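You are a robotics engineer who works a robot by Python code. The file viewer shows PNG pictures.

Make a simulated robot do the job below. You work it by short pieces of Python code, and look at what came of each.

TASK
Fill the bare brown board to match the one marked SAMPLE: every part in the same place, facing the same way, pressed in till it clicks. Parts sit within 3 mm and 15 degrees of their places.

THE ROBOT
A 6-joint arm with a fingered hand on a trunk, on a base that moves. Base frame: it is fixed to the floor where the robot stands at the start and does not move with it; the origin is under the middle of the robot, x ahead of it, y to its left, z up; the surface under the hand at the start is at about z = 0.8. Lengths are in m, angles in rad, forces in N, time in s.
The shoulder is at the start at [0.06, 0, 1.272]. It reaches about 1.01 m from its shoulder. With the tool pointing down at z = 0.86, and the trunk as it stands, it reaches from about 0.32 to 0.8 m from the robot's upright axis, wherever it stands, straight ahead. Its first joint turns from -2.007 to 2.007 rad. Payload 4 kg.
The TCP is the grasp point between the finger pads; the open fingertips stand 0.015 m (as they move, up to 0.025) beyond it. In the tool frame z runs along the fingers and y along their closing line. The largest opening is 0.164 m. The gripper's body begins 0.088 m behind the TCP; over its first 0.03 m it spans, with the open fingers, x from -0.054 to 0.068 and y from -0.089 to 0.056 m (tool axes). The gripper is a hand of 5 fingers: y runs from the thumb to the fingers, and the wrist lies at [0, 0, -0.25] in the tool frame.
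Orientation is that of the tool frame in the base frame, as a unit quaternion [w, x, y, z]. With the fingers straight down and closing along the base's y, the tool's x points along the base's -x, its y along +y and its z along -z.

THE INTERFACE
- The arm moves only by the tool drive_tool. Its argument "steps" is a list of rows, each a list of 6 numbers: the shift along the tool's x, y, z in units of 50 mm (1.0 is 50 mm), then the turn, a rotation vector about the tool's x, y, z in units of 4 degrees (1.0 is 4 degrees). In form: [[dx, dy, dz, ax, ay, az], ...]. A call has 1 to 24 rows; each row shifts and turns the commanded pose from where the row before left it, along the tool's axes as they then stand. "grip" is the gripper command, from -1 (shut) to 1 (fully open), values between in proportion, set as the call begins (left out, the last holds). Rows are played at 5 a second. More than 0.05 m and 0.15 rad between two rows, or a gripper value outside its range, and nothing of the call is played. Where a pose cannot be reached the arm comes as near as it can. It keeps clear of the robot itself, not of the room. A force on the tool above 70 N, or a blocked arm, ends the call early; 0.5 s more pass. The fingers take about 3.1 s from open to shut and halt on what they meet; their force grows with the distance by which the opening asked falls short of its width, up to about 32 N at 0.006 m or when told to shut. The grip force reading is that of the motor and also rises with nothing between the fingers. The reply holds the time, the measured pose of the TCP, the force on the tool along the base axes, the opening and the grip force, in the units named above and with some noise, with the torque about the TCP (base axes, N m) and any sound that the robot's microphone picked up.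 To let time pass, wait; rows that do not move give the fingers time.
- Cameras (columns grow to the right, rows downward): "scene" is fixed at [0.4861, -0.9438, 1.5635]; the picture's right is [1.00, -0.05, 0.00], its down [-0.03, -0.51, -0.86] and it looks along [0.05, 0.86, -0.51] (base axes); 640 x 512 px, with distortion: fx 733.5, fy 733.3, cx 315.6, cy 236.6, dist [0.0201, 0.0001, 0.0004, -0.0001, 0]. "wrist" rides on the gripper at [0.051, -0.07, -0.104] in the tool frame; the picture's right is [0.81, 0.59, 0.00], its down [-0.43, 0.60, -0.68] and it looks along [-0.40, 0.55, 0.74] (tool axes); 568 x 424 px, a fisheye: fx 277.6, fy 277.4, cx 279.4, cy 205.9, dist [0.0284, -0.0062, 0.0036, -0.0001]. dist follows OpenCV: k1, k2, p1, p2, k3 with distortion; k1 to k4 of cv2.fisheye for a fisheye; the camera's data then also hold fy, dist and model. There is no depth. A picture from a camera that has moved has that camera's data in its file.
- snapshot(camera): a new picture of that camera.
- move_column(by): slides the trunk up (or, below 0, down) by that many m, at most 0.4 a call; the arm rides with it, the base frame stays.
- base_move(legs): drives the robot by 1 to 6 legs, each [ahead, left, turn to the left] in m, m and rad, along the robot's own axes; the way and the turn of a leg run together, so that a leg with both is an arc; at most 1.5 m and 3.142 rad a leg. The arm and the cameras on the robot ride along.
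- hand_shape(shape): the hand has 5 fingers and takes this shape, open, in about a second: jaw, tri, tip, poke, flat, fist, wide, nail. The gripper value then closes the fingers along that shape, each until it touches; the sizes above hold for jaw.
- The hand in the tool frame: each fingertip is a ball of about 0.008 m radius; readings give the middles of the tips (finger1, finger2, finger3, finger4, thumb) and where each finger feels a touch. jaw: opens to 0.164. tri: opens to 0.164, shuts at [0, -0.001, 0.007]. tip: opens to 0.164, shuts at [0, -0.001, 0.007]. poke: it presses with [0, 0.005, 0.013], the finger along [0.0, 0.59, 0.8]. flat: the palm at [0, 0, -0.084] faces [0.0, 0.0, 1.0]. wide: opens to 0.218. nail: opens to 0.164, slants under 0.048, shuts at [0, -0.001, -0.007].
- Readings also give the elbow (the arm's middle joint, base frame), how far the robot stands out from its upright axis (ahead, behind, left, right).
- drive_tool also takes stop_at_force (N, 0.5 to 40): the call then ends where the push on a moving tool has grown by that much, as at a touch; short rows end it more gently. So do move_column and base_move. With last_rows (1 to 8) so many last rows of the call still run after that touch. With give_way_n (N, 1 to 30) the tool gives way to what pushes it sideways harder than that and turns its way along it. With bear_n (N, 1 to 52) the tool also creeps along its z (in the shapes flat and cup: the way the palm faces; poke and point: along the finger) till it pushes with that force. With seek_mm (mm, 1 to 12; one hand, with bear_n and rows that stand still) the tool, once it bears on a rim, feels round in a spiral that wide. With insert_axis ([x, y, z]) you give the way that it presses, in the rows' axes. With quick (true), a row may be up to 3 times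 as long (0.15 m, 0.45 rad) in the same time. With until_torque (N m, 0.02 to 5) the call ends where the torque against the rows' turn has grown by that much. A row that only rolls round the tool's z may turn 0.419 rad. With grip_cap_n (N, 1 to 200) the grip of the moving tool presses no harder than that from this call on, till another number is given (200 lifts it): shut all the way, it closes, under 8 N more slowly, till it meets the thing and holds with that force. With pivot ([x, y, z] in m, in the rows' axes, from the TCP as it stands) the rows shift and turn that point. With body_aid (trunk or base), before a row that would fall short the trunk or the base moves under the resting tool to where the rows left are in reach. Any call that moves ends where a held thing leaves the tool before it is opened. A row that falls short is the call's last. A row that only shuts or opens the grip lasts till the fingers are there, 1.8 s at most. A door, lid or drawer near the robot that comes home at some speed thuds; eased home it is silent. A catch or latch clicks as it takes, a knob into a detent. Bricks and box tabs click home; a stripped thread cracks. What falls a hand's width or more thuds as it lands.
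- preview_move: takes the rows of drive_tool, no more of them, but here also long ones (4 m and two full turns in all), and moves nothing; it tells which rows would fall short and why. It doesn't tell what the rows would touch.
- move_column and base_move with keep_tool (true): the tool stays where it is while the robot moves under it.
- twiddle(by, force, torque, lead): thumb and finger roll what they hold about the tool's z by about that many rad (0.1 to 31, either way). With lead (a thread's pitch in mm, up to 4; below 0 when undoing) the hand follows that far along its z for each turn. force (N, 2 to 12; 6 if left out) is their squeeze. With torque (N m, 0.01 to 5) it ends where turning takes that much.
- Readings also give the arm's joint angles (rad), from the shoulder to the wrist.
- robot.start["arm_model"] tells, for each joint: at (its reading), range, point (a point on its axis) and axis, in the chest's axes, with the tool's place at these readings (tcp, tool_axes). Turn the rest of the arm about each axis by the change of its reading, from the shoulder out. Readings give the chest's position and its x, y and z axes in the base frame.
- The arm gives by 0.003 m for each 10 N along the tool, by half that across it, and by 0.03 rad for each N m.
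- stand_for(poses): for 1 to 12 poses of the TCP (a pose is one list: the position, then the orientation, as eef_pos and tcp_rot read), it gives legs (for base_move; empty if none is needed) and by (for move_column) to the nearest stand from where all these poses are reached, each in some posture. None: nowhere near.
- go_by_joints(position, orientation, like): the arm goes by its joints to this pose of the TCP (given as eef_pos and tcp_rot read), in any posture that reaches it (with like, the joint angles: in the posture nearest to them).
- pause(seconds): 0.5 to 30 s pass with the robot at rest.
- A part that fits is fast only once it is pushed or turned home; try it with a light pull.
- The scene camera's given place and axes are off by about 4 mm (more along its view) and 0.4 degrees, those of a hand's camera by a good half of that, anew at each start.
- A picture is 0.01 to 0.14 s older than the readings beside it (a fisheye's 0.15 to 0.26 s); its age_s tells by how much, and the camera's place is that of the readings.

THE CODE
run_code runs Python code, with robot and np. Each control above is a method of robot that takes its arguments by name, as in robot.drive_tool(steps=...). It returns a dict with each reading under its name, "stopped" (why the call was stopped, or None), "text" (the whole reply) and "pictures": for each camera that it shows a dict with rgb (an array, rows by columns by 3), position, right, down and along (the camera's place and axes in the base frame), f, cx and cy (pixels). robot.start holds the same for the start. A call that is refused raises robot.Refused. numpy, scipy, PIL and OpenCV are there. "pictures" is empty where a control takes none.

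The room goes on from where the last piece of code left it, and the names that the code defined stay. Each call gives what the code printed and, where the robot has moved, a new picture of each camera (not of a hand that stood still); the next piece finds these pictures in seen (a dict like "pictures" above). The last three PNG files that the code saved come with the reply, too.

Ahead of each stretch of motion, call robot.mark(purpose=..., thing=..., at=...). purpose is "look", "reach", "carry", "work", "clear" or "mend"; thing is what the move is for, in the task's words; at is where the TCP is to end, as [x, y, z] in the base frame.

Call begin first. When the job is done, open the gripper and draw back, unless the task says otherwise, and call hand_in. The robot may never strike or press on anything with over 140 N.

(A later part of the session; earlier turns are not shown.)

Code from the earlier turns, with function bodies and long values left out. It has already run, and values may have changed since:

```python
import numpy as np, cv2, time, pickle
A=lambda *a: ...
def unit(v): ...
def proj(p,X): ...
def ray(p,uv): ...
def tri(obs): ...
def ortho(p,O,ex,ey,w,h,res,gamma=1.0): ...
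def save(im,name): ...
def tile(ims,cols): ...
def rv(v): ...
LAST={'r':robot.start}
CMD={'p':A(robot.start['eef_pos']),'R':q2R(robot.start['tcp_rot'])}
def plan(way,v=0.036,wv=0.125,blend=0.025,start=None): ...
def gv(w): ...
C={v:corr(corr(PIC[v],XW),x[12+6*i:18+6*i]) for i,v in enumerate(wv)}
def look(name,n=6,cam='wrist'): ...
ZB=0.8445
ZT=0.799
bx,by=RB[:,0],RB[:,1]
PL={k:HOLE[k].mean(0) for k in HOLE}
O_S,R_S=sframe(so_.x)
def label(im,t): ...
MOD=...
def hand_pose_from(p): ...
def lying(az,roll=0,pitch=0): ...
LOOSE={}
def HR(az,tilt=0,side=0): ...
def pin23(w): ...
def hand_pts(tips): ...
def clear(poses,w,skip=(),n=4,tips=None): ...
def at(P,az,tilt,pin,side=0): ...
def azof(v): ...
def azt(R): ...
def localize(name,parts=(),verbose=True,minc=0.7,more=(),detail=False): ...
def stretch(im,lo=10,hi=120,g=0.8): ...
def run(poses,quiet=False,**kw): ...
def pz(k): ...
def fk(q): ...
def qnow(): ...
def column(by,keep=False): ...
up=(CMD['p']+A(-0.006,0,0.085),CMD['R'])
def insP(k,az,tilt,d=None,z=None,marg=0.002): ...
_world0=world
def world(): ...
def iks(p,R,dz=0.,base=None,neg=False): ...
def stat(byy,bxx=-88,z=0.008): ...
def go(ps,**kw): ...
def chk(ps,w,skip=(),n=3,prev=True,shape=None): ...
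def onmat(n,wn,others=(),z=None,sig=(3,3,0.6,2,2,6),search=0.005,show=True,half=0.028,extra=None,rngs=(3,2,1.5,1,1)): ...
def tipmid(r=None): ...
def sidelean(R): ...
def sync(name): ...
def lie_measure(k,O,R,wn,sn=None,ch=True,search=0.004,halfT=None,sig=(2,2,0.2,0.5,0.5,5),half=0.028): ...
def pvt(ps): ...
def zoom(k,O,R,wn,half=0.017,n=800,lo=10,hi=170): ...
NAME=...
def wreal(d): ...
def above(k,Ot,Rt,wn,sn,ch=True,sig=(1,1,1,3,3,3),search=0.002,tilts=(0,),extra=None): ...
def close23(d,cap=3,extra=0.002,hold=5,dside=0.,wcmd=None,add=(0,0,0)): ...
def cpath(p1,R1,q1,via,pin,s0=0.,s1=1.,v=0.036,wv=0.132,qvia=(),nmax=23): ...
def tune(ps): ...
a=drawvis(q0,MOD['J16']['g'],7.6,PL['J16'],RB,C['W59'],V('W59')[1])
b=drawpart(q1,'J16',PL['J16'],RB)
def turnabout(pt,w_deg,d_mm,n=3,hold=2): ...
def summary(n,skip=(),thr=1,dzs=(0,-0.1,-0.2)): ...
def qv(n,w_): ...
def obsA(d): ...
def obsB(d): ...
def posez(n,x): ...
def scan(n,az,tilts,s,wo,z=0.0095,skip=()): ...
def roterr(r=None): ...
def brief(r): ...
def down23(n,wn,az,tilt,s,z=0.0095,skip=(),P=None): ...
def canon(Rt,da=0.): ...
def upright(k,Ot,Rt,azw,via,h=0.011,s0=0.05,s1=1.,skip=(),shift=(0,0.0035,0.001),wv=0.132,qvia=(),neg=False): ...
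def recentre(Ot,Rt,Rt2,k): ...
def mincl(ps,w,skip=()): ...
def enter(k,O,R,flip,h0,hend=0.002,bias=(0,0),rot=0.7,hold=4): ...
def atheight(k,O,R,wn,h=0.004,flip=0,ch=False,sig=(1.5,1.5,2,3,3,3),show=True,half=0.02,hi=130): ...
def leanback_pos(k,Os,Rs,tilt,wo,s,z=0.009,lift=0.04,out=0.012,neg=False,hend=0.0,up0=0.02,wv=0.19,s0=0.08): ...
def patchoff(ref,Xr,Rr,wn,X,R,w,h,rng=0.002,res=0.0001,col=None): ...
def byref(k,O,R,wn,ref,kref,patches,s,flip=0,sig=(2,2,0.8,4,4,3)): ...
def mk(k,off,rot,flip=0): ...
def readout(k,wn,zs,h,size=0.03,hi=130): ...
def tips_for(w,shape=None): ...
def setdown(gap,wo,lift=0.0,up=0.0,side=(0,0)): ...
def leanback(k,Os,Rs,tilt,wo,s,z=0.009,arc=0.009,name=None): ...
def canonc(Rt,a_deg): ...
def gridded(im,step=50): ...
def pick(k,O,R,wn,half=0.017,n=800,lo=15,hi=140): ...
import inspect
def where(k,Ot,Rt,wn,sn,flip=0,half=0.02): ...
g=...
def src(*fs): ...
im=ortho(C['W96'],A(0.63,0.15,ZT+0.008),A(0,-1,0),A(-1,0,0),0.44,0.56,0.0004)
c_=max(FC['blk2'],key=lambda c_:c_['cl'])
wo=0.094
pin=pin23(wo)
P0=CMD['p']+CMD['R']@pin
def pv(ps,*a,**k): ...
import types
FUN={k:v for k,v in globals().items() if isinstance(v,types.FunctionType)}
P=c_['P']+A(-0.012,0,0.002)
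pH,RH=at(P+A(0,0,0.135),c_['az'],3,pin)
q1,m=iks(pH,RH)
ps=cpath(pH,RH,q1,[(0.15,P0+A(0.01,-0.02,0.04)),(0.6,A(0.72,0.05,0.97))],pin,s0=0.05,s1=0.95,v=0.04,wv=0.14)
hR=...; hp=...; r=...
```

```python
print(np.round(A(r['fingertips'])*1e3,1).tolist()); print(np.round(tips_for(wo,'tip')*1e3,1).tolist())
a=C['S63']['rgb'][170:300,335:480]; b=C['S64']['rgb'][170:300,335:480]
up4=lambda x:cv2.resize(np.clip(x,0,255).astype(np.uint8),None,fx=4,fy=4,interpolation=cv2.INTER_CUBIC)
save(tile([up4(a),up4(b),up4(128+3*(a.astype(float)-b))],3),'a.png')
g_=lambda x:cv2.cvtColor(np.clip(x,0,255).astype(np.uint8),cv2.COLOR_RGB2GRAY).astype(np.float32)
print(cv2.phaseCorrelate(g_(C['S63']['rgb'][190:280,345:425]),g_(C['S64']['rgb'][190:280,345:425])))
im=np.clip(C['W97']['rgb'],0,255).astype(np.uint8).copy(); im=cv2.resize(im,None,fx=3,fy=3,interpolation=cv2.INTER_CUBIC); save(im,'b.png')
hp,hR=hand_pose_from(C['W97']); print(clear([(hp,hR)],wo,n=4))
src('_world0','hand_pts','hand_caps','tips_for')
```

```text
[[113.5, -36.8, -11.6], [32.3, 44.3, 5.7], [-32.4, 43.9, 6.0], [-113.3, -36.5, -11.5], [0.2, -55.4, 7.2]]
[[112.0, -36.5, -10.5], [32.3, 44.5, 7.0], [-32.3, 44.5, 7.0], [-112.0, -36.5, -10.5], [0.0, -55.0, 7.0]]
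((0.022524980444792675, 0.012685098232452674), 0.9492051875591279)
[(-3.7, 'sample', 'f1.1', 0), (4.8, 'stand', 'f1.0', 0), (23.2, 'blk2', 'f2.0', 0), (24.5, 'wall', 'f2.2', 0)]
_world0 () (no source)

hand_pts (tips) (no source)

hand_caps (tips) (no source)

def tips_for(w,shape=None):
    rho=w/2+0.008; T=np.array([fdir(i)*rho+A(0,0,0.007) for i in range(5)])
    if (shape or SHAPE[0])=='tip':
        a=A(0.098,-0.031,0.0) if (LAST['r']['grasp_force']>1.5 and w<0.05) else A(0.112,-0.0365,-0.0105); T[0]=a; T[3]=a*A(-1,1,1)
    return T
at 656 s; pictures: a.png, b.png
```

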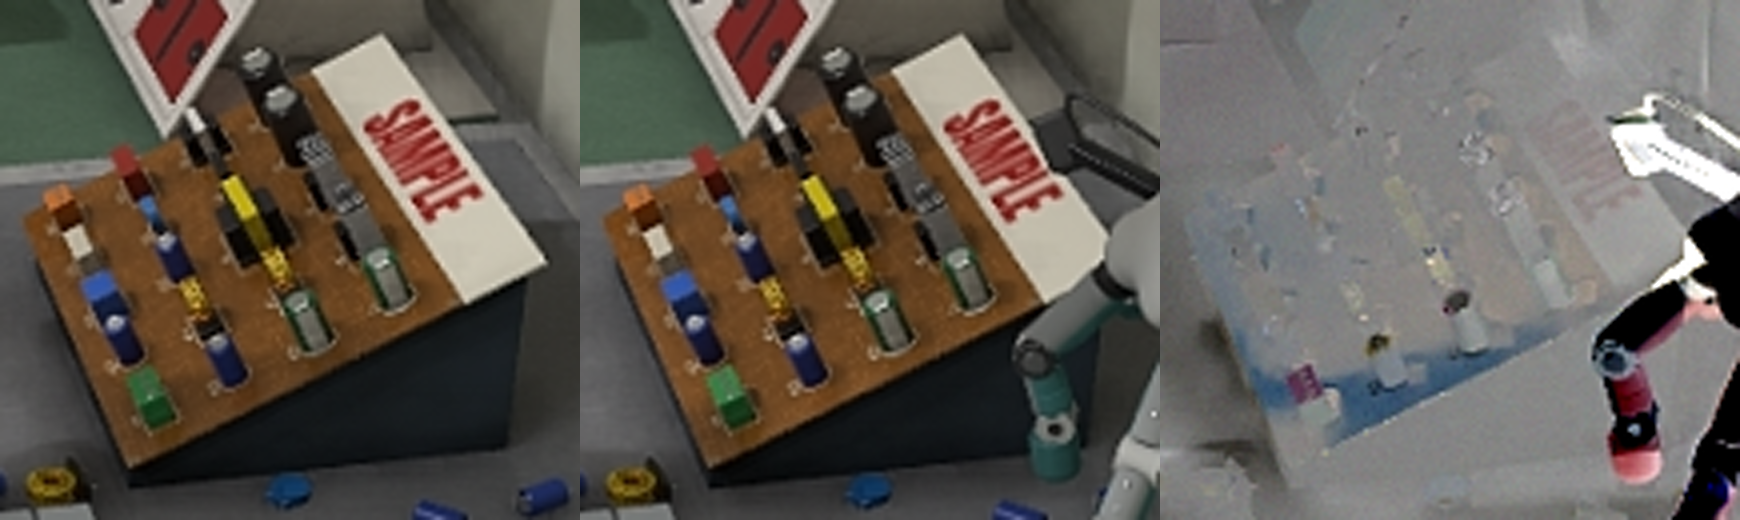

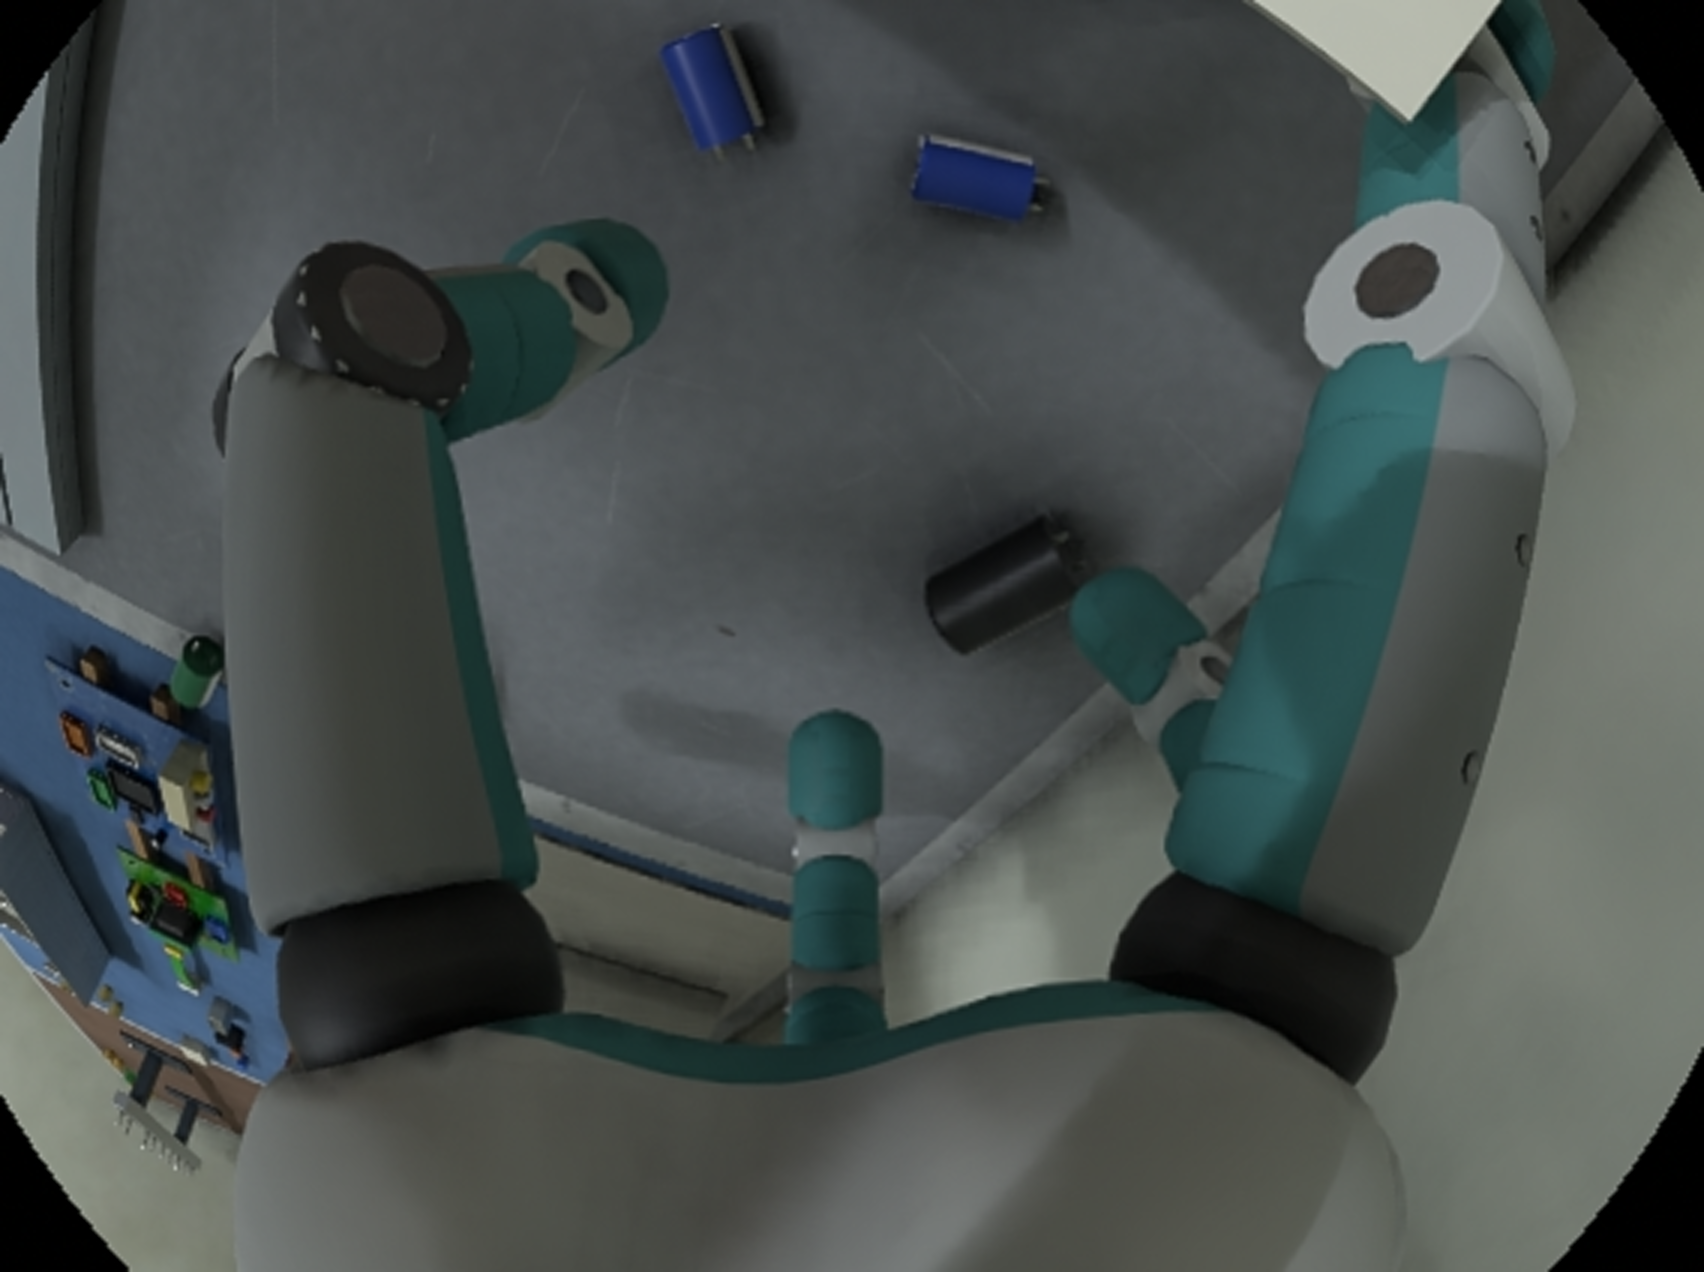

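```python
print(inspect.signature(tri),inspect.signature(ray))
def tri2(obs):
    M=np.zeros((3,3)); b=np.zeros(3)
    for n,uv in obs:
        d=ray(C[n],uv); d=A(d).reshape(-1,3)[-1]; d=unit(d); Pm=np.eye(3)-np.outer(d,d); M+=Pm; b+=Pm@C[n]['position']
    X=np.linalg.solve(M,b); return X,[np.round(proj(C[n],X[None])[0]-A(uv),1) for n,uv in obs]
X,e=tri2([('W97',(1408/3-0.33,122/3-0.33)),('S63',(335+546/4-0.4,170+262/4-0.4))]); print(X,e,'in sample frame',np.round(R_S.T@(X-O_S)*1e3,1),'model sd',world()['sample'](X[None]))
Pp_,r_,nm_=hand_pts(tips_for(wo)); print(sorted(set(nm_)))
for n_ in ('cam','f1.0','f1.1','f1.2'):
    i=[j for j in range(len(r_)) if nm_[j]==n_]
    if i: print(n_,np.round(Pp_[i][[0,-1]]*1e3).tolist(),r_[i][0])
print('corner in tool',np.round(hR.T@(X-hp)*1e3,1))
o=LOOSE['blk2']; Pc=o['O']+o['R'][:,2]*0.0155; Pc[2]=ZT+0.0105
for az in (335,342,349):
    p_,R_=at(Pc,az,3,pin); print(az,[clear([(p_+A(0,0,h),R_)],wo,skip=['table','blk2'],n=3) for h in (0,0.02)])
```

```text
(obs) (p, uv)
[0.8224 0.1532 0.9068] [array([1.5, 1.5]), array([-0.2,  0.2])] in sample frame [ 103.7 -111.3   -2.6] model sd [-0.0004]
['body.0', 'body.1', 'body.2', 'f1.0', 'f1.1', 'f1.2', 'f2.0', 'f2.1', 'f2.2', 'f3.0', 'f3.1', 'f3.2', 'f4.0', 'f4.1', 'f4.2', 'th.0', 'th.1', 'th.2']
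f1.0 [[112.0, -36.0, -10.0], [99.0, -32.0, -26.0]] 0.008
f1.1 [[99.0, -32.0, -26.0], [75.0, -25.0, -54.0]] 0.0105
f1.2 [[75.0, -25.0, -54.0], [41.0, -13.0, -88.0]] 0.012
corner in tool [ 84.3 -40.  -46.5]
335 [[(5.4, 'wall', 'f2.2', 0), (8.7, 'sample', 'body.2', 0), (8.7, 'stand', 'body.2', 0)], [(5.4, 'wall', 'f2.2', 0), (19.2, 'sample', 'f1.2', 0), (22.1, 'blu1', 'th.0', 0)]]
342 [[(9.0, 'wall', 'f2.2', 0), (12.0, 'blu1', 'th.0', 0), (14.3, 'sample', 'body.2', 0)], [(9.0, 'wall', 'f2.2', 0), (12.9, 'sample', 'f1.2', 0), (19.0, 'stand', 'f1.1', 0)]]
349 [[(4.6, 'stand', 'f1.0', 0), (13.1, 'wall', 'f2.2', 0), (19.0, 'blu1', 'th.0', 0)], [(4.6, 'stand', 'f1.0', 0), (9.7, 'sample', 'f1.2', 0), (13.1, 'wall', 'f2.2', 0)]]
at 656 s; pictures: none, as the robot has not moved
```

```python
_hand_pts0=globals().get('_hand_pts0',hand_pts)
def hand_pts(tips):
    P_,r_,nm_=_hand_pts0(tips); cpos=A(0.051,-0.07,-0.104)-A(-0.40,0.55,0.74)*0.008
    return np.r_[P_,[cpos]],np.r_[r_,0.021],list(nm_)+['cam.0']
sync('W97'); az=345
R=HR(az,3); pT=Pc-R@tipmid()
ps=plan([(pT+A(0,0,0.020),R),(pT,R)],v=0.015,blend=0.008); chk(ps,wo,skip=['table'],n=5,prev=False)
print([clear([p_],wo,skip=['table'],n=2) for p_ in ps]); ok=pv(ps)
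```

```text
5 rows, max 13 mm 0.02 rad clear [(-2.7, 'sample', 'f1.1', 0), (5.0, 'stand', 'f1.0', 0), (5.3, 'blk2', 'f3.0', 3), (10.4, 'wall', 'f2.2', 3), (14.3, 'blu1', 'th.0', 4)]
[[(-0.8, 'sample', 'f1.2', 0), (6.3, 'stand', 'f1.0', 0)], [(5.0, 'sample', 'f1.2', 0), (10.5, 'stand', 'f1.0', 0)], [(6.8, 'blk2', 'f3.0', 0), (10.6, 'wall', 'f2.2', 0)], [(5.4, 'blk2', 'f3.0', 0), (10.4, 'wall', 'f2.2', 0)], [(5.4, 'blk2', 'f3.0', 0), (10.4, 'wall', 'f2.2', 0)]]
   every row is in reach
at 656 s; pictures: scene, wrist
```

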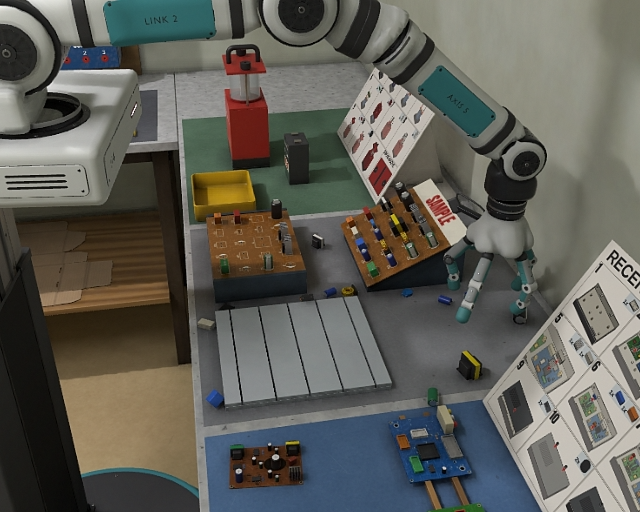

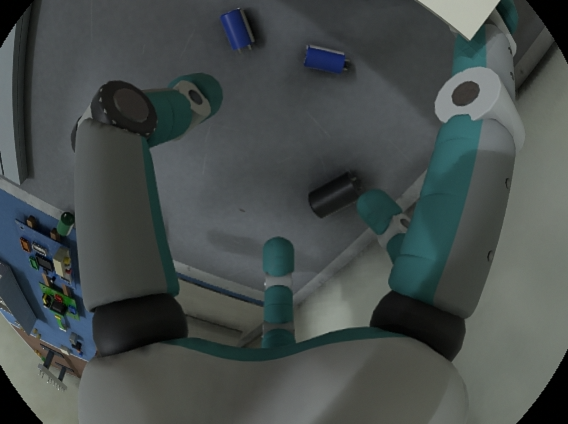

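```python
im=ortho(C['W97'],A(0.9,0.05,ZT),A(0,-1,0),A(-1,0,0),0.3,0.2,0.00025); im=stretch(im,30,200)
W=world()
for y in np.arange(-0.1,0.2,0.01):
    xs=np.arange(0.9,1.0,0.0005); d=W['wall'](np.c_[xs,np.full(len(xs),y),np.full(len(xs),0.85)]); x=xs[np.argmax(d<=0)]
    cv2.circle(im,(int(600-(y-0.05)/0.00025),int(400-(x-0.9)/0.00025)),2,(255,0,0),-1)
save(im,'a.png')
for d in (0.038,0.034):
    w_=wreal(d); p_=Pc-R@pin23(w_); print(d,round(w_,3),clear([(p_,R)],w_,skip=['table','blk2'],n=3), clear([(p_+A(0,0,h),R) for h in (0.02,0.04,0.06,0.08,0.1)],w_,skip=['table','blk2'],n=3))
```

```text
0.038 0.071 [(6.4, 'wall', 'f2.2', 0), (12.3, 'sample', 'cam.0', 0), (12.4, 'stand', 'body.2', 0)] [(6.4, 'wall', 'f2.2', 0), (9.2, 'sample', 'f1.1', 2), (22.2, 'stand', 'f1.0', 0)]
0.034 0.064 [(5.5, 'wall', 'f2.2', 0), (11.2, 'stand', 'body.2', 0), (11.7, 'sample', 'cam.0', 0)] [(5.5, 'wall', 'f2.2', 0), (11.8, 'sample', 'f1.1', 2), (24.8, 'stand', 'f1.0', 0)]
at 656 s; pictures: a.png
```

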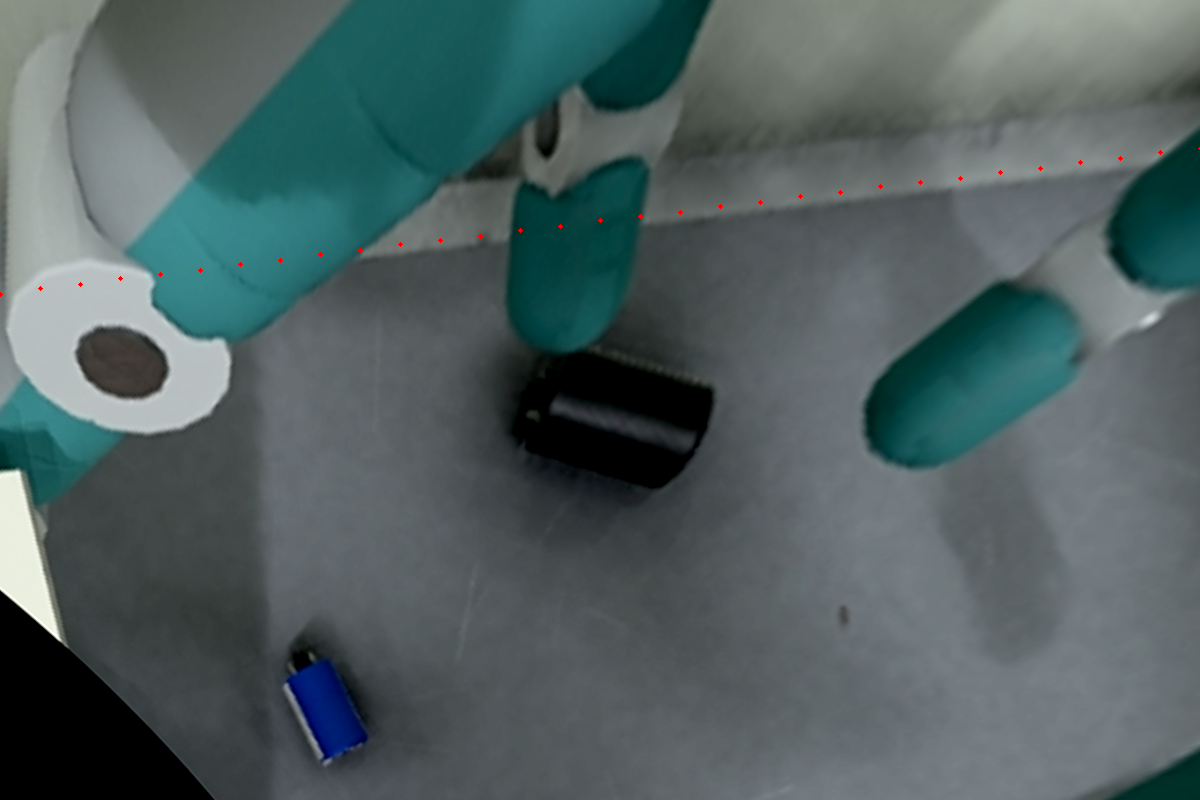

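```python
robot.mark(purpose='reach',thing=NAME['C2'],at=list(pT))
r=run(ps+[ps[-1]])
if not r['stopped'] and abs(r['wrist_force'][2])<2.5:
    r=close23(0.0372,4.5,extra=0.002)
    look('W98',8); hp,hR=hand_pose_from(C['W98']); print(np.round((hp-CMD['p'])*1e3,1))
    onmat('blk2','W98',[],half=0.035,search=0.003)
```

```text
t 656.9 p [0.8477 0.0625 0.8182] err [ 0.9 -1.2  0.6] rot [ 0.   0.  -0.2] F [0.6, -0.5, 1.5] w 0.0938 gf 0.0   {2: [29.3, 47.0, 15.5], 3: [-29.1, 47.6, 14.6]}
t 659.2 p [0.8584 0.0606 0.8168] err [ 0.8 -0.3 -0.3] rot [ 0.   0.  -0.2] F [-0.4, -0.4, 1.3] w 0.0601 gf 4.8   {2: [19.1, 28.2, 5.7], 3: [-19.5, 29.9, 6.5]}
  tips [[24.1, 28.9, 6.3], [-24.6, 30.2, 6.3], [0.1, -31.5, 5.3]]
[ 1.   1.3 -0.3]
blk2 centre [0.8881 0.0522 0.81  ] moved [-0.7  1.4  0.6] az -103.0 pitch -1.6 roll -1.1 score 0.48
at 662 s; pictures: scene, wrist, a.png
```

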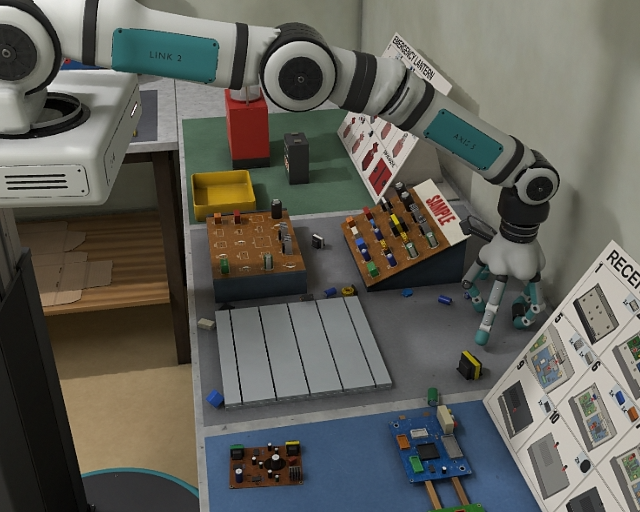

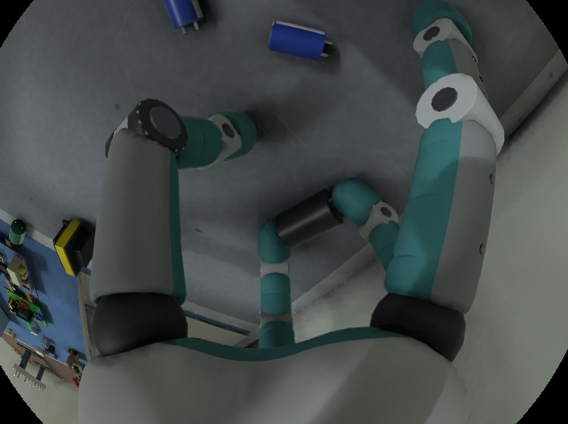

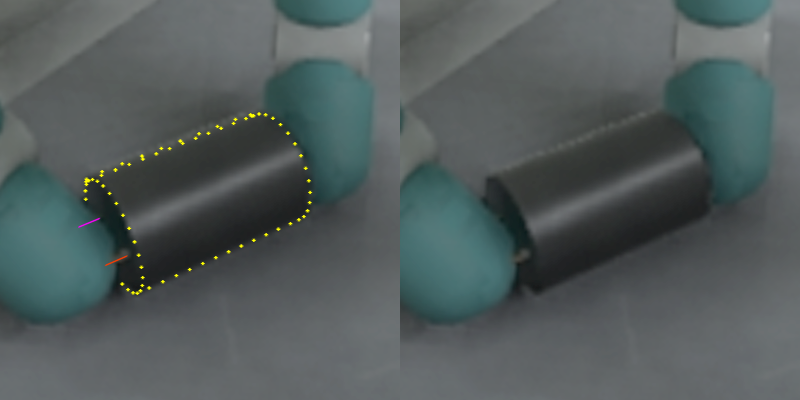

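```python
o=LOOSE.pop('blk2'); k='C2'; Ot,Rt=hR.T@(o['O']-hp),hR.T@o['R']; sync('W98')
print('tips in part',np.round((tipmid()-Ot)@Rt*1e3,1),pz(k))
def liepose2(k,Ot,Rt,byy,bxx,h,roll,azp=186.9,s=None):
    g=MOD[k]['g'][0]; Rp=lying(azp,roll); t=(g[1] if g[0]=='c' else g[2])/1e3; O=stat(byy,bxx,t+h)-Rp[:,2]*(s or pz(k)); R=Rp@Rt.T
    return O-R@Ot,R,O,Rp
r0=min((0,180),key=lambda ro:(lying(186.9,ro)@Rt.T)[2,2]); print(r0)
wo=0.08
for byy in (15,5,-5,-15):
    p,R,Os,Rs=liepose2(k,Ot,Rt,byy,-87,0,r0); print(byy,np.round(azt(R),1),round(sidelean(R),1),np.round(iks(p,R,0.1)[0],2),round(iks(p,R,0.1)[1],2))
    po=p-R[:,1]*(pin23(wo)[1]-tipmid()[1]); print('   lay',clear([(p,R)],0.06,n=2),'open',clear([(po,R),(po+A(0,0,0.02),R)],wo,n=3))
    w2=wreal(0.0206+0.007); Pp=Os+Rs[:,2]*pz(k); Pp[2]=ZB+0.0105; pb,Rb=at(Pp,6.9,-41.5,pin23(w2)); print('   lean',clear([(pb,Rb)],w2,n=4),np.round(iks(pb,Rb,0.1)[0],2))
```

```text
tips in part [ 1.3 -1.9 15.5] 0.027700000000000002
180
15 [-85.4   1.9] -1.4 [-0.92  1.15  0.    2.02  2.39  0.06  0.02] 0.47
   lay [(-8.6, 'bJ16', 'th.0', 0), (-4.1, 'bC1', 'f1.0', 0)] open [(-13.3, 'bC1', 'f1.0', 0), (-5.8, 'bJ16', 'th.0', 0), (-0.4, 'board', 'f2.0', 0)]
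   lean [(2.5, 'board', 'f2.0', 0), (6.4, 'table', 'th.0', 0), (35.6, 'bJ16', 'f2.1', 0), (44.8, 'bin', 'f1.0', 0)] [-1.52  1.43  0.    2.09 -2.1   0.86 -2.64]
5 [-85.4   1.9] -1.4 [-0.9   1.15  0.    2.04  2.54  0.07 -0.15] 0.32
   lay [(-1.9, 'bJ16', 'th.0', 0), (-0.3, 'board', 'f2.0', 0)] open [(-7.7, 'bJ16', 'th.0', 0), (-3.3, 'bC1', 'f1.0', 0), (-0.4, 'board', 'f2.0', 0)]
   lean [(2.5, 'board', 'f2.0', 0), (6.4, 'table', 'th.0', 0), (42.3, 'bJ20', 'f3.1', 0), (45.0, 'bJ16', 'f2.1', 0)] [-1.51  1.44  0.    2.1  -2.12  0.87 -2.61]
-5 [-85.4   1.9] -1.4 [-0.88  1.15  0.    2.06  2.65  0.09 -0.28] 0.21
   lay [(-0.3, 'board', 'f2.0', 0), (7.0, 'bJ16', 'th.1', 0)] open [(-7.7, 'bJ16', 'th.0', 0), (-0.4, 'board', 'f2.0', 0), (6.7, 'bC1', 'f1.0', 0)]
   lean [(2.5, 'board', 'f2.0', 0), (6.4, 'table', 'th.0', 0), (32.9, 'bJ20', 'f3.1', 0), (53.4, 'F17', 'f4.0', 0)] [-1.5   1.45  0.    2.12 -2.15  0.89 -2.59]
-15 [-85.4   1.9] -1.4 [-0.86  1.15  0.    2.08  2.72  0.1  -0.37] 0.14
   lay [(-0.3, 'board', 'f2.0', 0), (14.5, 'bJ16', 'th.1', 0)] open [(-0.4, 'board', 'f2.0', 0), (0.3, 'bJ16', 'th.0', 0), (16.6, 'bC11', 'th.0', 0)]
   lean [(2.5, 'board', 'f2.0', 0), (6.4, 'table', 'th.0', 0), (23.9, 'bJ20', 'f3.1', 0), (44.5, 'F17', 'f4.0', 0)] [-1.49  1.46  0.    2.14 -2.17  0.91 -2.56]
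at 662 s; pictures: none, as the robot has not moved
```

```python
print(LAST['r']['t'],LAST['r']['width'],LAST['r']['grasp_force'],k,'blk2' in LOOSE)
wo=0.078
for byy in (-12,-20):
  for dr in (-8,0,8):
    p,R,Os,Rs=liepose2(k,Ot,Rt,byy,-87,0,180+dr); qq,m=iks(p,R,0.1)
    po=p-R[:,1]*(pin23(wo)[1]-tipmid()[1])
    print(byy,dr,np.round(azt(R),1),np.round(qq,2),round(m,2),'open',clear([(po,R),(po+A(0,0,0.02),R)],wo,skip=['board'],n=2),'stripe up %.0f'%np.degrees(np.arcsin(Rs[2,1])))
for az in (177,187,197):
    p,R=at(PL['C2']+A(0,0,pz('C2')),az,44,pin23(0.04)); qq,m=iks(p,R,0.1); print(az,np.round(qq,2),round(m,2),insP('C2',az,44))
```

```text
659.2 0.0601 4.8 C2 False
-12 -8 [-85.2   9.9] [-0.79  1.15  0.    2.13  2.55  0.27 -0.28] 0.31 open [(5.4, 'bJ16', 'th.0', 0), (17.4, 'bC1', 'f1.0', 0)] stripe up -8
-12 0 [-85.4   1.9] [-0.87  1.15  0.    2.07  2.7   0.1  -0.35] 0.16 open [(-1.0, 'bJ16', 'th.0', 0), (14.5, 'bC1', 'f1.0', 0)] stripe up -0
-12 8 [-85.6  -6.1] [-0.94  1.17  0.    2.   -0.68  0.09  3.11] -0.11 open [(-8.0, 'bJ16', 'th.1', 0), (12.7, 'bC1', 'f1.0', 0)] stripe up 8
-20 -8 [-85.2   9.9] [-0.77  1.15  0.    2.14  2.56  0.28 -0.32] 0.3 open [(12.4, 'bJ16', 'th.0', 0), (20.4, 'bC11', 'th.0', 0)] stripe up -8
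-20 0 [-85.4   1.9] [-0.85  1.15  0.    2.08  2.75  0.11 -0.41] 0.11 open [(6.1, 'bJ16', 'th.0', 0), (17.5, 'bC11', 'th.0', 0)] stripe up -0
-20 8 [-85.6  -6.1] [-0.92  1.17  0.    2.01 -0.81  0.08 -3.06] -0.06 open [(-1.9, 'bJ16', 'th.1', 0), (14.7, 'bC11', 'th.1', 0)] stripe up 8
177 [-1.11  1.26  0.    1.94 -2.04  0.8   0.08] 0.62 {'C1': -2}
187 [-1.06  1.26  0.    2.   -2.29  0.85  0.13] 0.56 {}
197 [-1.01  1.26  0.    2.05 -2.53  0.91  0.14] 0.33 {'Q3': 0}
at 662 s; pictures: none, as the robot has not moved
```

```python
cl=clear([(CMD['p']+A(0,0,h),CMD['R']) for h in np.arange(0.005,0.101,0.012)],LAST['r']['width'],skip=['table','wall'],n=3); print(cl)
assert cl[0][0]>4
pL,RL,OsL,RsL=liepose2(k,Ot,Rt,-14,-87,0.012,180-6)
robot.mark(purpose='carry',thing=NAME[k],at=list(pL))
r=column(0.1); print(np.round(A(r['fingertips'])[[1,2]]*1e3,1).tolist())
pin=tipmid(); P0=CMD['p']+CMD['R']@pin; P1=pL+RL@pin; q1,m=iks(pL,RL,neg=True); print(np.round(qnow(),2),np.round(q1,2),m)
ps=cpath(pL,RL,q1,[(0.25,A(0.76,0.02,0.935)),(0.6,A(0.5,0.11,0.93)),(0.87,P1+A(0.0,-0.005,0.03))],pin,s0=0.1,s1=0.9,v=0.036,wv=0.12)
chk(ps,LAST['r']['width'],n=4,prev=False); ps2=tune(ps)
```

```text
[(12.3, 'sample', 'f1.1', 4), (14.1, 'stand', 'body.2', 0), (28.2, 'T8', 'f4.0', 0)]
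t 663.8 p [0.8584 0.0613 0.9157] err [-0.1 -0.9 -1. ] rot [ 0.1  0.3 -0.2] F [-0.1, -0.3, 0.0] w 0.0592 gf 4.9   {2: [19.4, 28.9, 4.2], 3: [-18.8, 28.9, 6.0]}
  chest [0.1043, 0.0014, 1.4112]
[[24.1, 28.9, 6.3], [-24.8, 28.4, 6.4]]
[-0.08  1.62  0.    0.52  0.02  1.04  0.33] [-0.81  1.12  0.    2.14 -0.58 -0.22  2.87] 0.13651810998860725
22 rows, max 36 mm 0.12 rad clear [(9.1, 'wall', 'f2.2', 0), (10.9, 'stand', 'f1.0', 1), (11.8, 'board', 'f2.0', 21), (15.9, 'sample', 'f1.0', 1)]
  crossing band 0.0 0.5 3
at 664 s; pictures: scene, wrist
```

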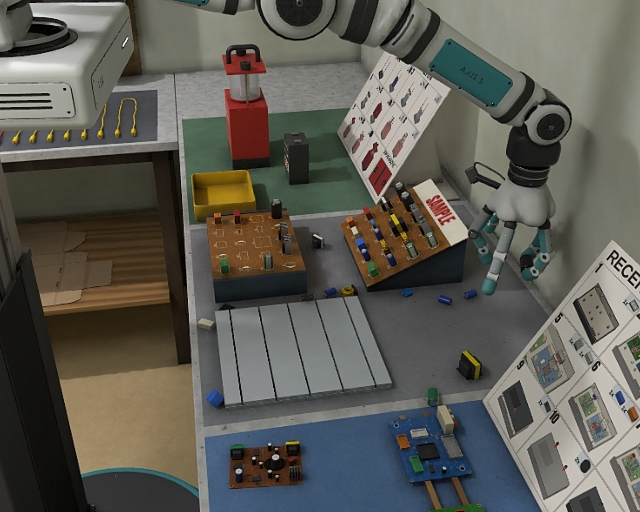

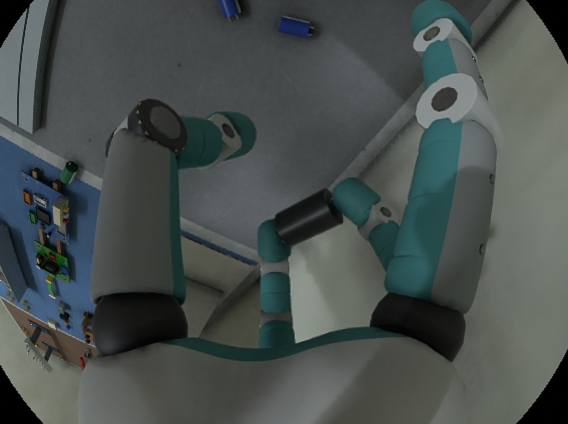

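```python
r=go(ps2+[ps2[-1]])
if not r['stopped']:
    O,R,Ot,Rt=above(k,Ot,Rt,'W99','S65',ch=False)
```

```text
t 668.7 p [0.3782 0.2706 0.8757] err [ 0.1  1.2 -0.3] rot [ 0.2  0.2 -0.4] F [-0.5, -0.6, -0.3] w 0.0592 gf 4.0   {2: [18.9, 29.3, 3.1], 3: [-18.8, 29.7, 6.5]}
  q [-0.798, 1.121, 0.0, 2.142, -0.59, -0.23, 2.876]
localize n 10 ['C13', 'C5', 'D7', 'K18', 'T8', 'V12'] shift mm [1.33 0.88 0.94] rot mrad [-1.4  0.4 -1.6] px med 0.11 max 0.48
hand-cmd [1.5 3.3 0.8]
fit [-0.16  0.05  0.25  1.97  0.81 -3.75] sd [0.13 0.18 0.22 0.59 0.58 1.66] n [68, 124]
 score 0.58 base [0.397  0.2433 0.8678] axis [-0.9969 -0.0777 -0.0035] yaz -85.5 | tool: base [15.4 31.5  4.1] axis [-0.9992  0.0061  0.0379]
  low point 12.9 mm tips 22.1 tips in part [ 1.8 -2.9 15.8]
at 669 s; pictures: scene, wrist, a.png
```

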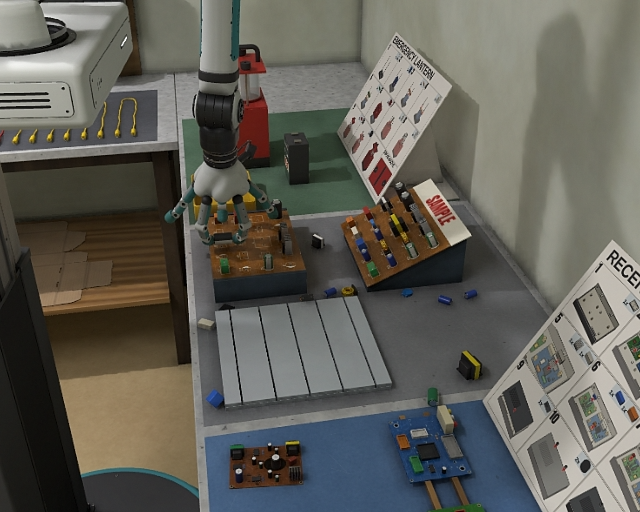

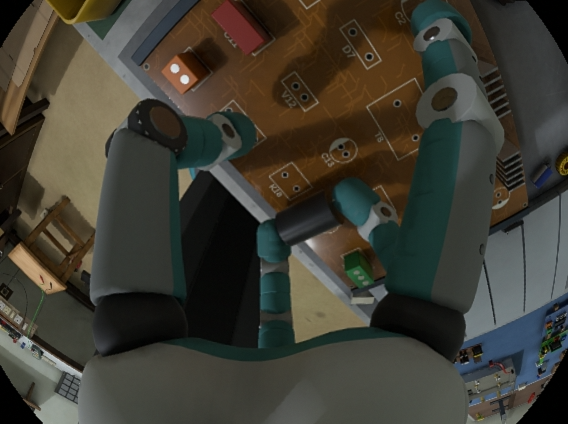

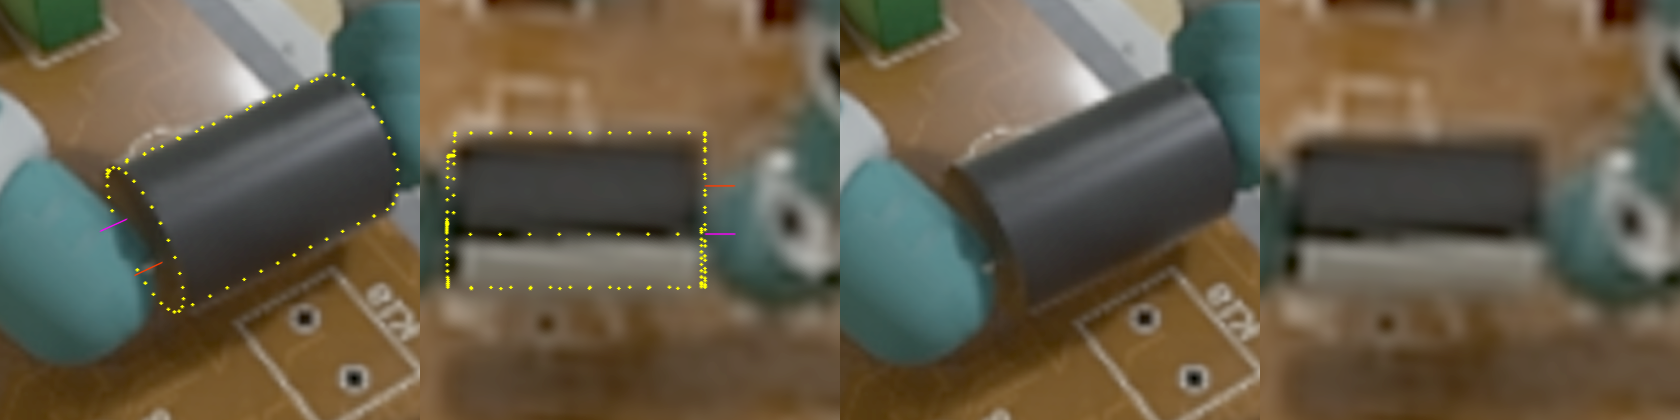

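```python
r=setdown(0.0122,0.076,lift=0.0015)
Os,Rs=lie_measure(k,O-A(0,0,0.012),R,'W100','S66',ch=False,sig=(2,2,0.2,6,0.5,5))
print(np.round(Rs,2))
```

```text
t 669.8 p [0.3784 0.2697 0.8628] err [-1.2 -2.9 -2.1] rot [ 0.2  0.1 -0.4] F [0.4, -0.2, 3.2] w 0.0593 gf 4.6   {2: [20.0, 29.9, 8.4], 3: [-18.0, 28.9, 6.2]}
t 671.2 p [0.3775 0.2778 0.8671] err [-1.4 -3.8 -0.5] rot [ 0.2  0.1 -0.4] F [-0.1, 0.4, 1.1] w 0.0771 gf 0.1   {2: [23.2, 40.9, 15.3]}
  tips [[27.0, 38.3, 5.9], [-27.9, 37.0, 5.3], [0.3, -45.6, 5.8]]
localize n 10 ['C13', 'D7', 'F17', 'K18', 'T8', 'V12'] shift mm [ 1.09  1.29 -0.1 ] rot mrad [-1.6  0.2 -0.1] px med 0.08 max 0.52
hand-cmd [-0.1 -1.4 -1.4]
st centre [0.3797 0.2389 0.855 ] moved [-0.3 -3.1  0.2] az -172.2 pitch -0.0 roll -8.5 score 0.54
  in board frame [-58.2 -13.9  10.5] tips [-73.6  -9.3  10.9]
[[-0.02  0.13 -0.99]
 [ 0.15 -0.98 -0.14]
 [-0.99 -0.15 -0.  ]]
at 671 s; pictures: scene, wrist, a.png
```

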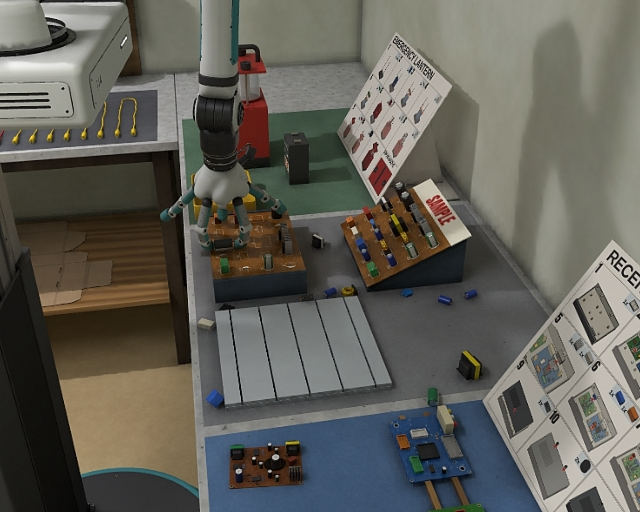

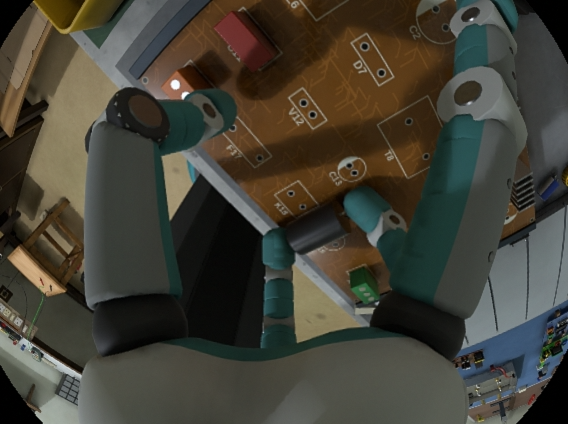

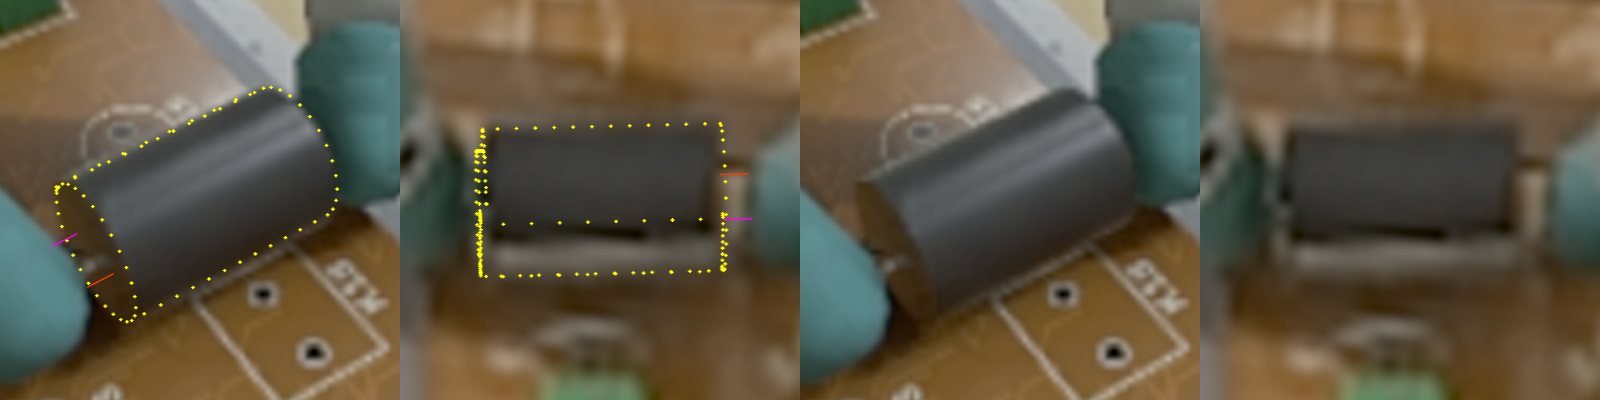

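```python
look('W101',10); look('S67',8,'scene'); localize('W101',[(k,Os,Rs)],verbose=False)
ims=[]
for dr in (0,-10,-20):
    R_=rv(Rs[:,2]*np.radians(dr))@Rs; print(dr,'stripe up %.0f'%np.degrees(np.arcsin(R_[2,1])))
    a=zoom(k,Os,R_,'W101',half=0.026,n=600,lo=10,hi=150)[1]; b=zoom(k,Os,R_,'S67',half=0.026,n=600,lo=10,hi=200)[1]; ims+=[label(a,str(dr)),b]
save(tile(ims[0::2]+ims[1::2],3),'a.png')
```

```text
0 stripe up -9
-10 stripe up -19
-20 stripe up -29
at 671 s; pictures: a.png
```

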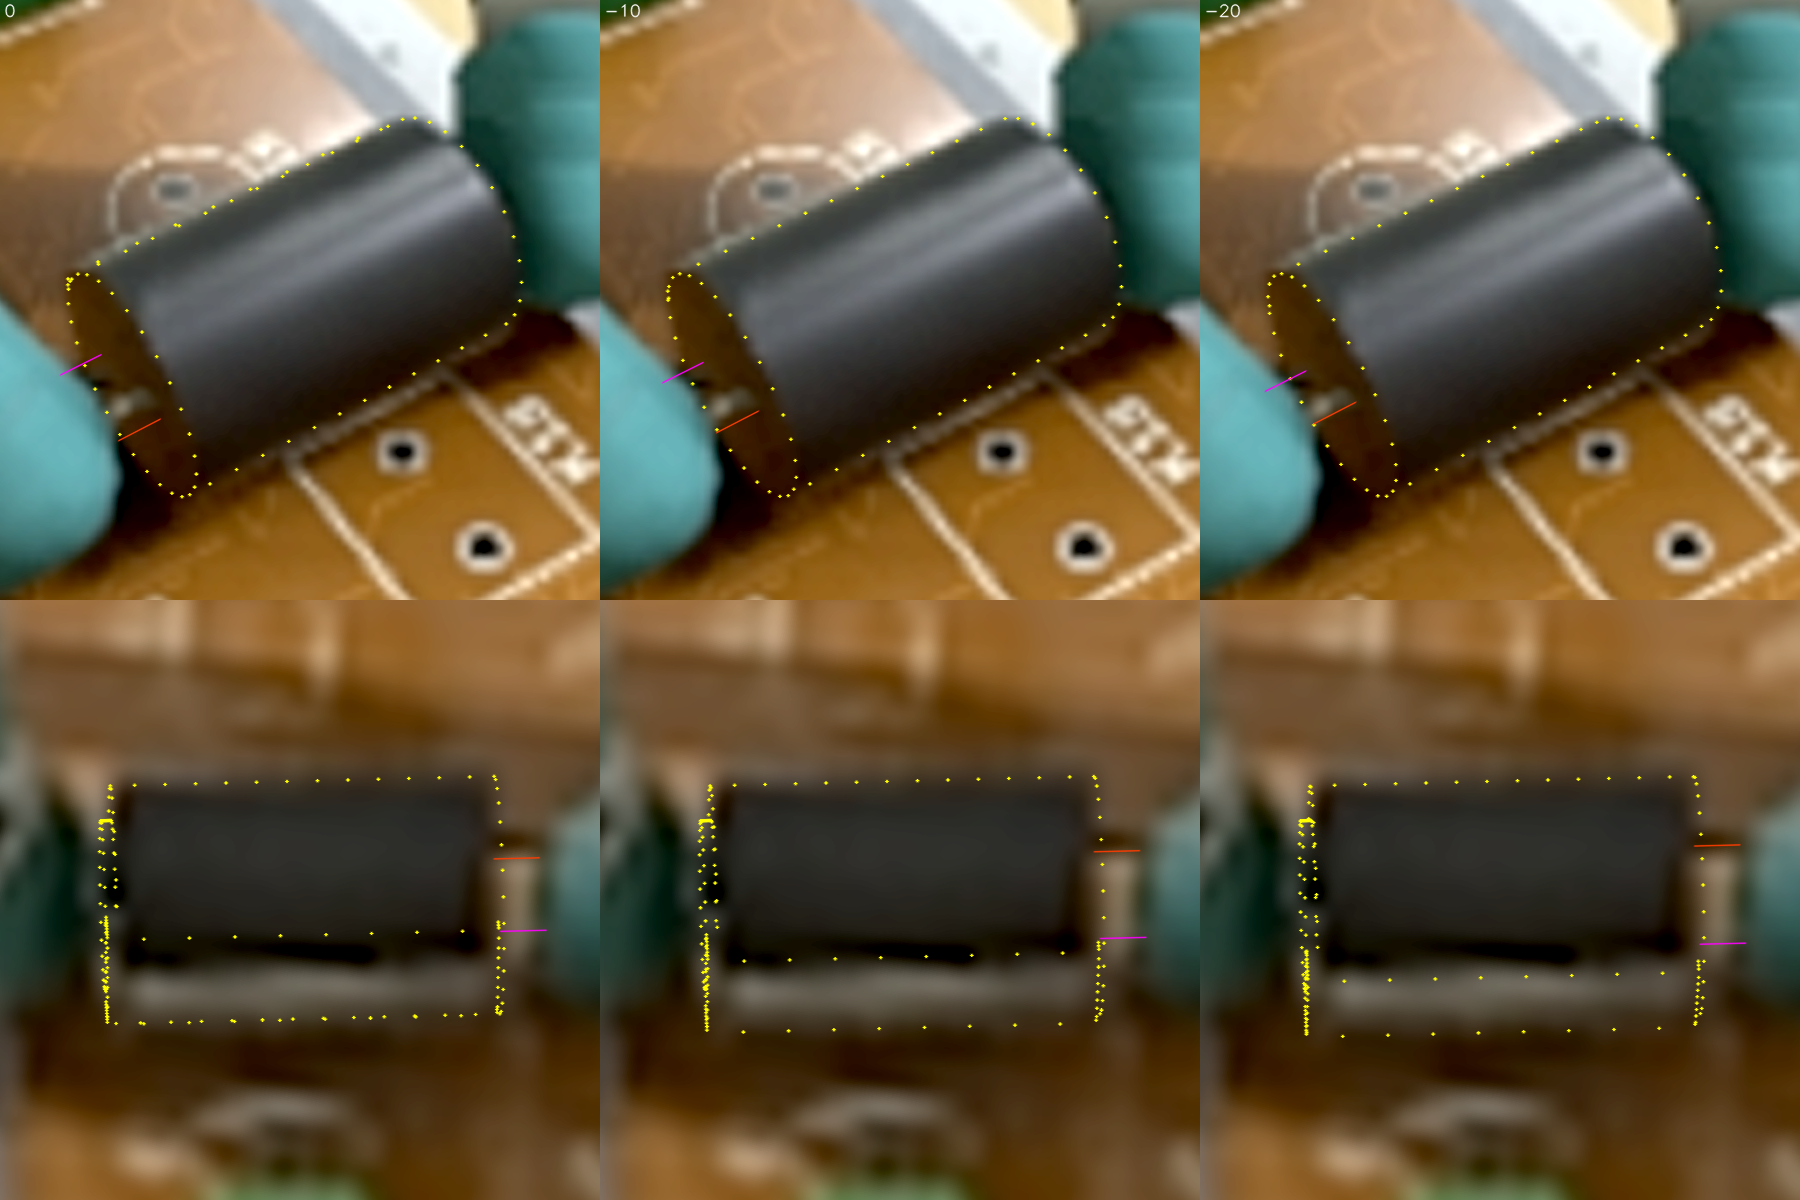

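```python
Rs=rv(Rs[:,2]*np.radians(-16))@Rs
wo=wreal(0.0206+0.007); T=tips_for(wo); f2=T[1]; pin=pin23(wo); s=pz(k); print(wo,np.round(f2*1e3,1))
azs=azof(Rs[:,2])+180; lat=A(-np.sin(np.radians(azs)),np.cos(np.radians(azs)),0)
Pc=Os+Rs[:,2]*(s-0.004); Pc[2]=ZB+0.0103
F=Pc+A(0,0,0.0183+0.004)-lat*0.002
pb,Rb=at(F,azs,-41.5,f2); qb,mb=iks(pb,Rb,neg=True); print(np.round(qb,2),mb)
P0=CMD['p']+CMD['R']@pin; P1=pb+Rb@pin
ps=cpath(pb,Rb,qb,[(0.14,P0+A(0,0,0.026)),(0.5,0.5*(P0+P1)+A(0,0,0.032)-bx*0.008),(0.85,P1+A(0,0,0.008))],pin,s0=0.1,s1=0.92,wv=0.13)
LOOSE['st']=dict(k=k,O=Os,R=Rs); chk(ps,wo,n=6,prev=False); print(clear(ps[:4],0.077,n=4)); print(clear(ps[3:],wo,n=5)); LOOSE.pop('st'); print(pvt(ps))
```

```text
0.05341136440966315 [20.4 28.1  7. ]
[-1.43  1.43  0.    2.23  0.88 -0.97  0.61] 0.3384034913707352
18 rows, max 15 mm 0.12 rad clear [(-2.9, 'st', 'f3.0', 0), (6.4, 'board', 'f2.0', 0), (14.6, 'bJ20', 'f3.0', 17), (15.2, 'bJ16', 'th.0', 0), (16.7, 'bC1', 'f1.0', 0), (20.5, 'bC11', 'th.0', 0)]
[(1.2, 'st', 'f3.0', 0), (13.2, 'board', 'f2.0', 0), (13.3, 'bJ16', 'th.0', 0), (19.8, 'bC1', 'f1.0', 0)]
[(3.9, 'st', 'f2.0', 14), (14.6, 'bJ20', 'f3.0', 14), (20.6, 'board', 'th.0', 14), (28.5, 'table', 'th.0', 14), (36.3, 'bJ16', 'f1.0', 10)]
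would fall short: row 8, 9, 10, 11, 12, 13, 14, 15, 16, 17, 18 (row 8: the arm would meet the robot's body; short by 0.004 m and 0.105 rad
at 671 s; pictures: scene, wrist
```

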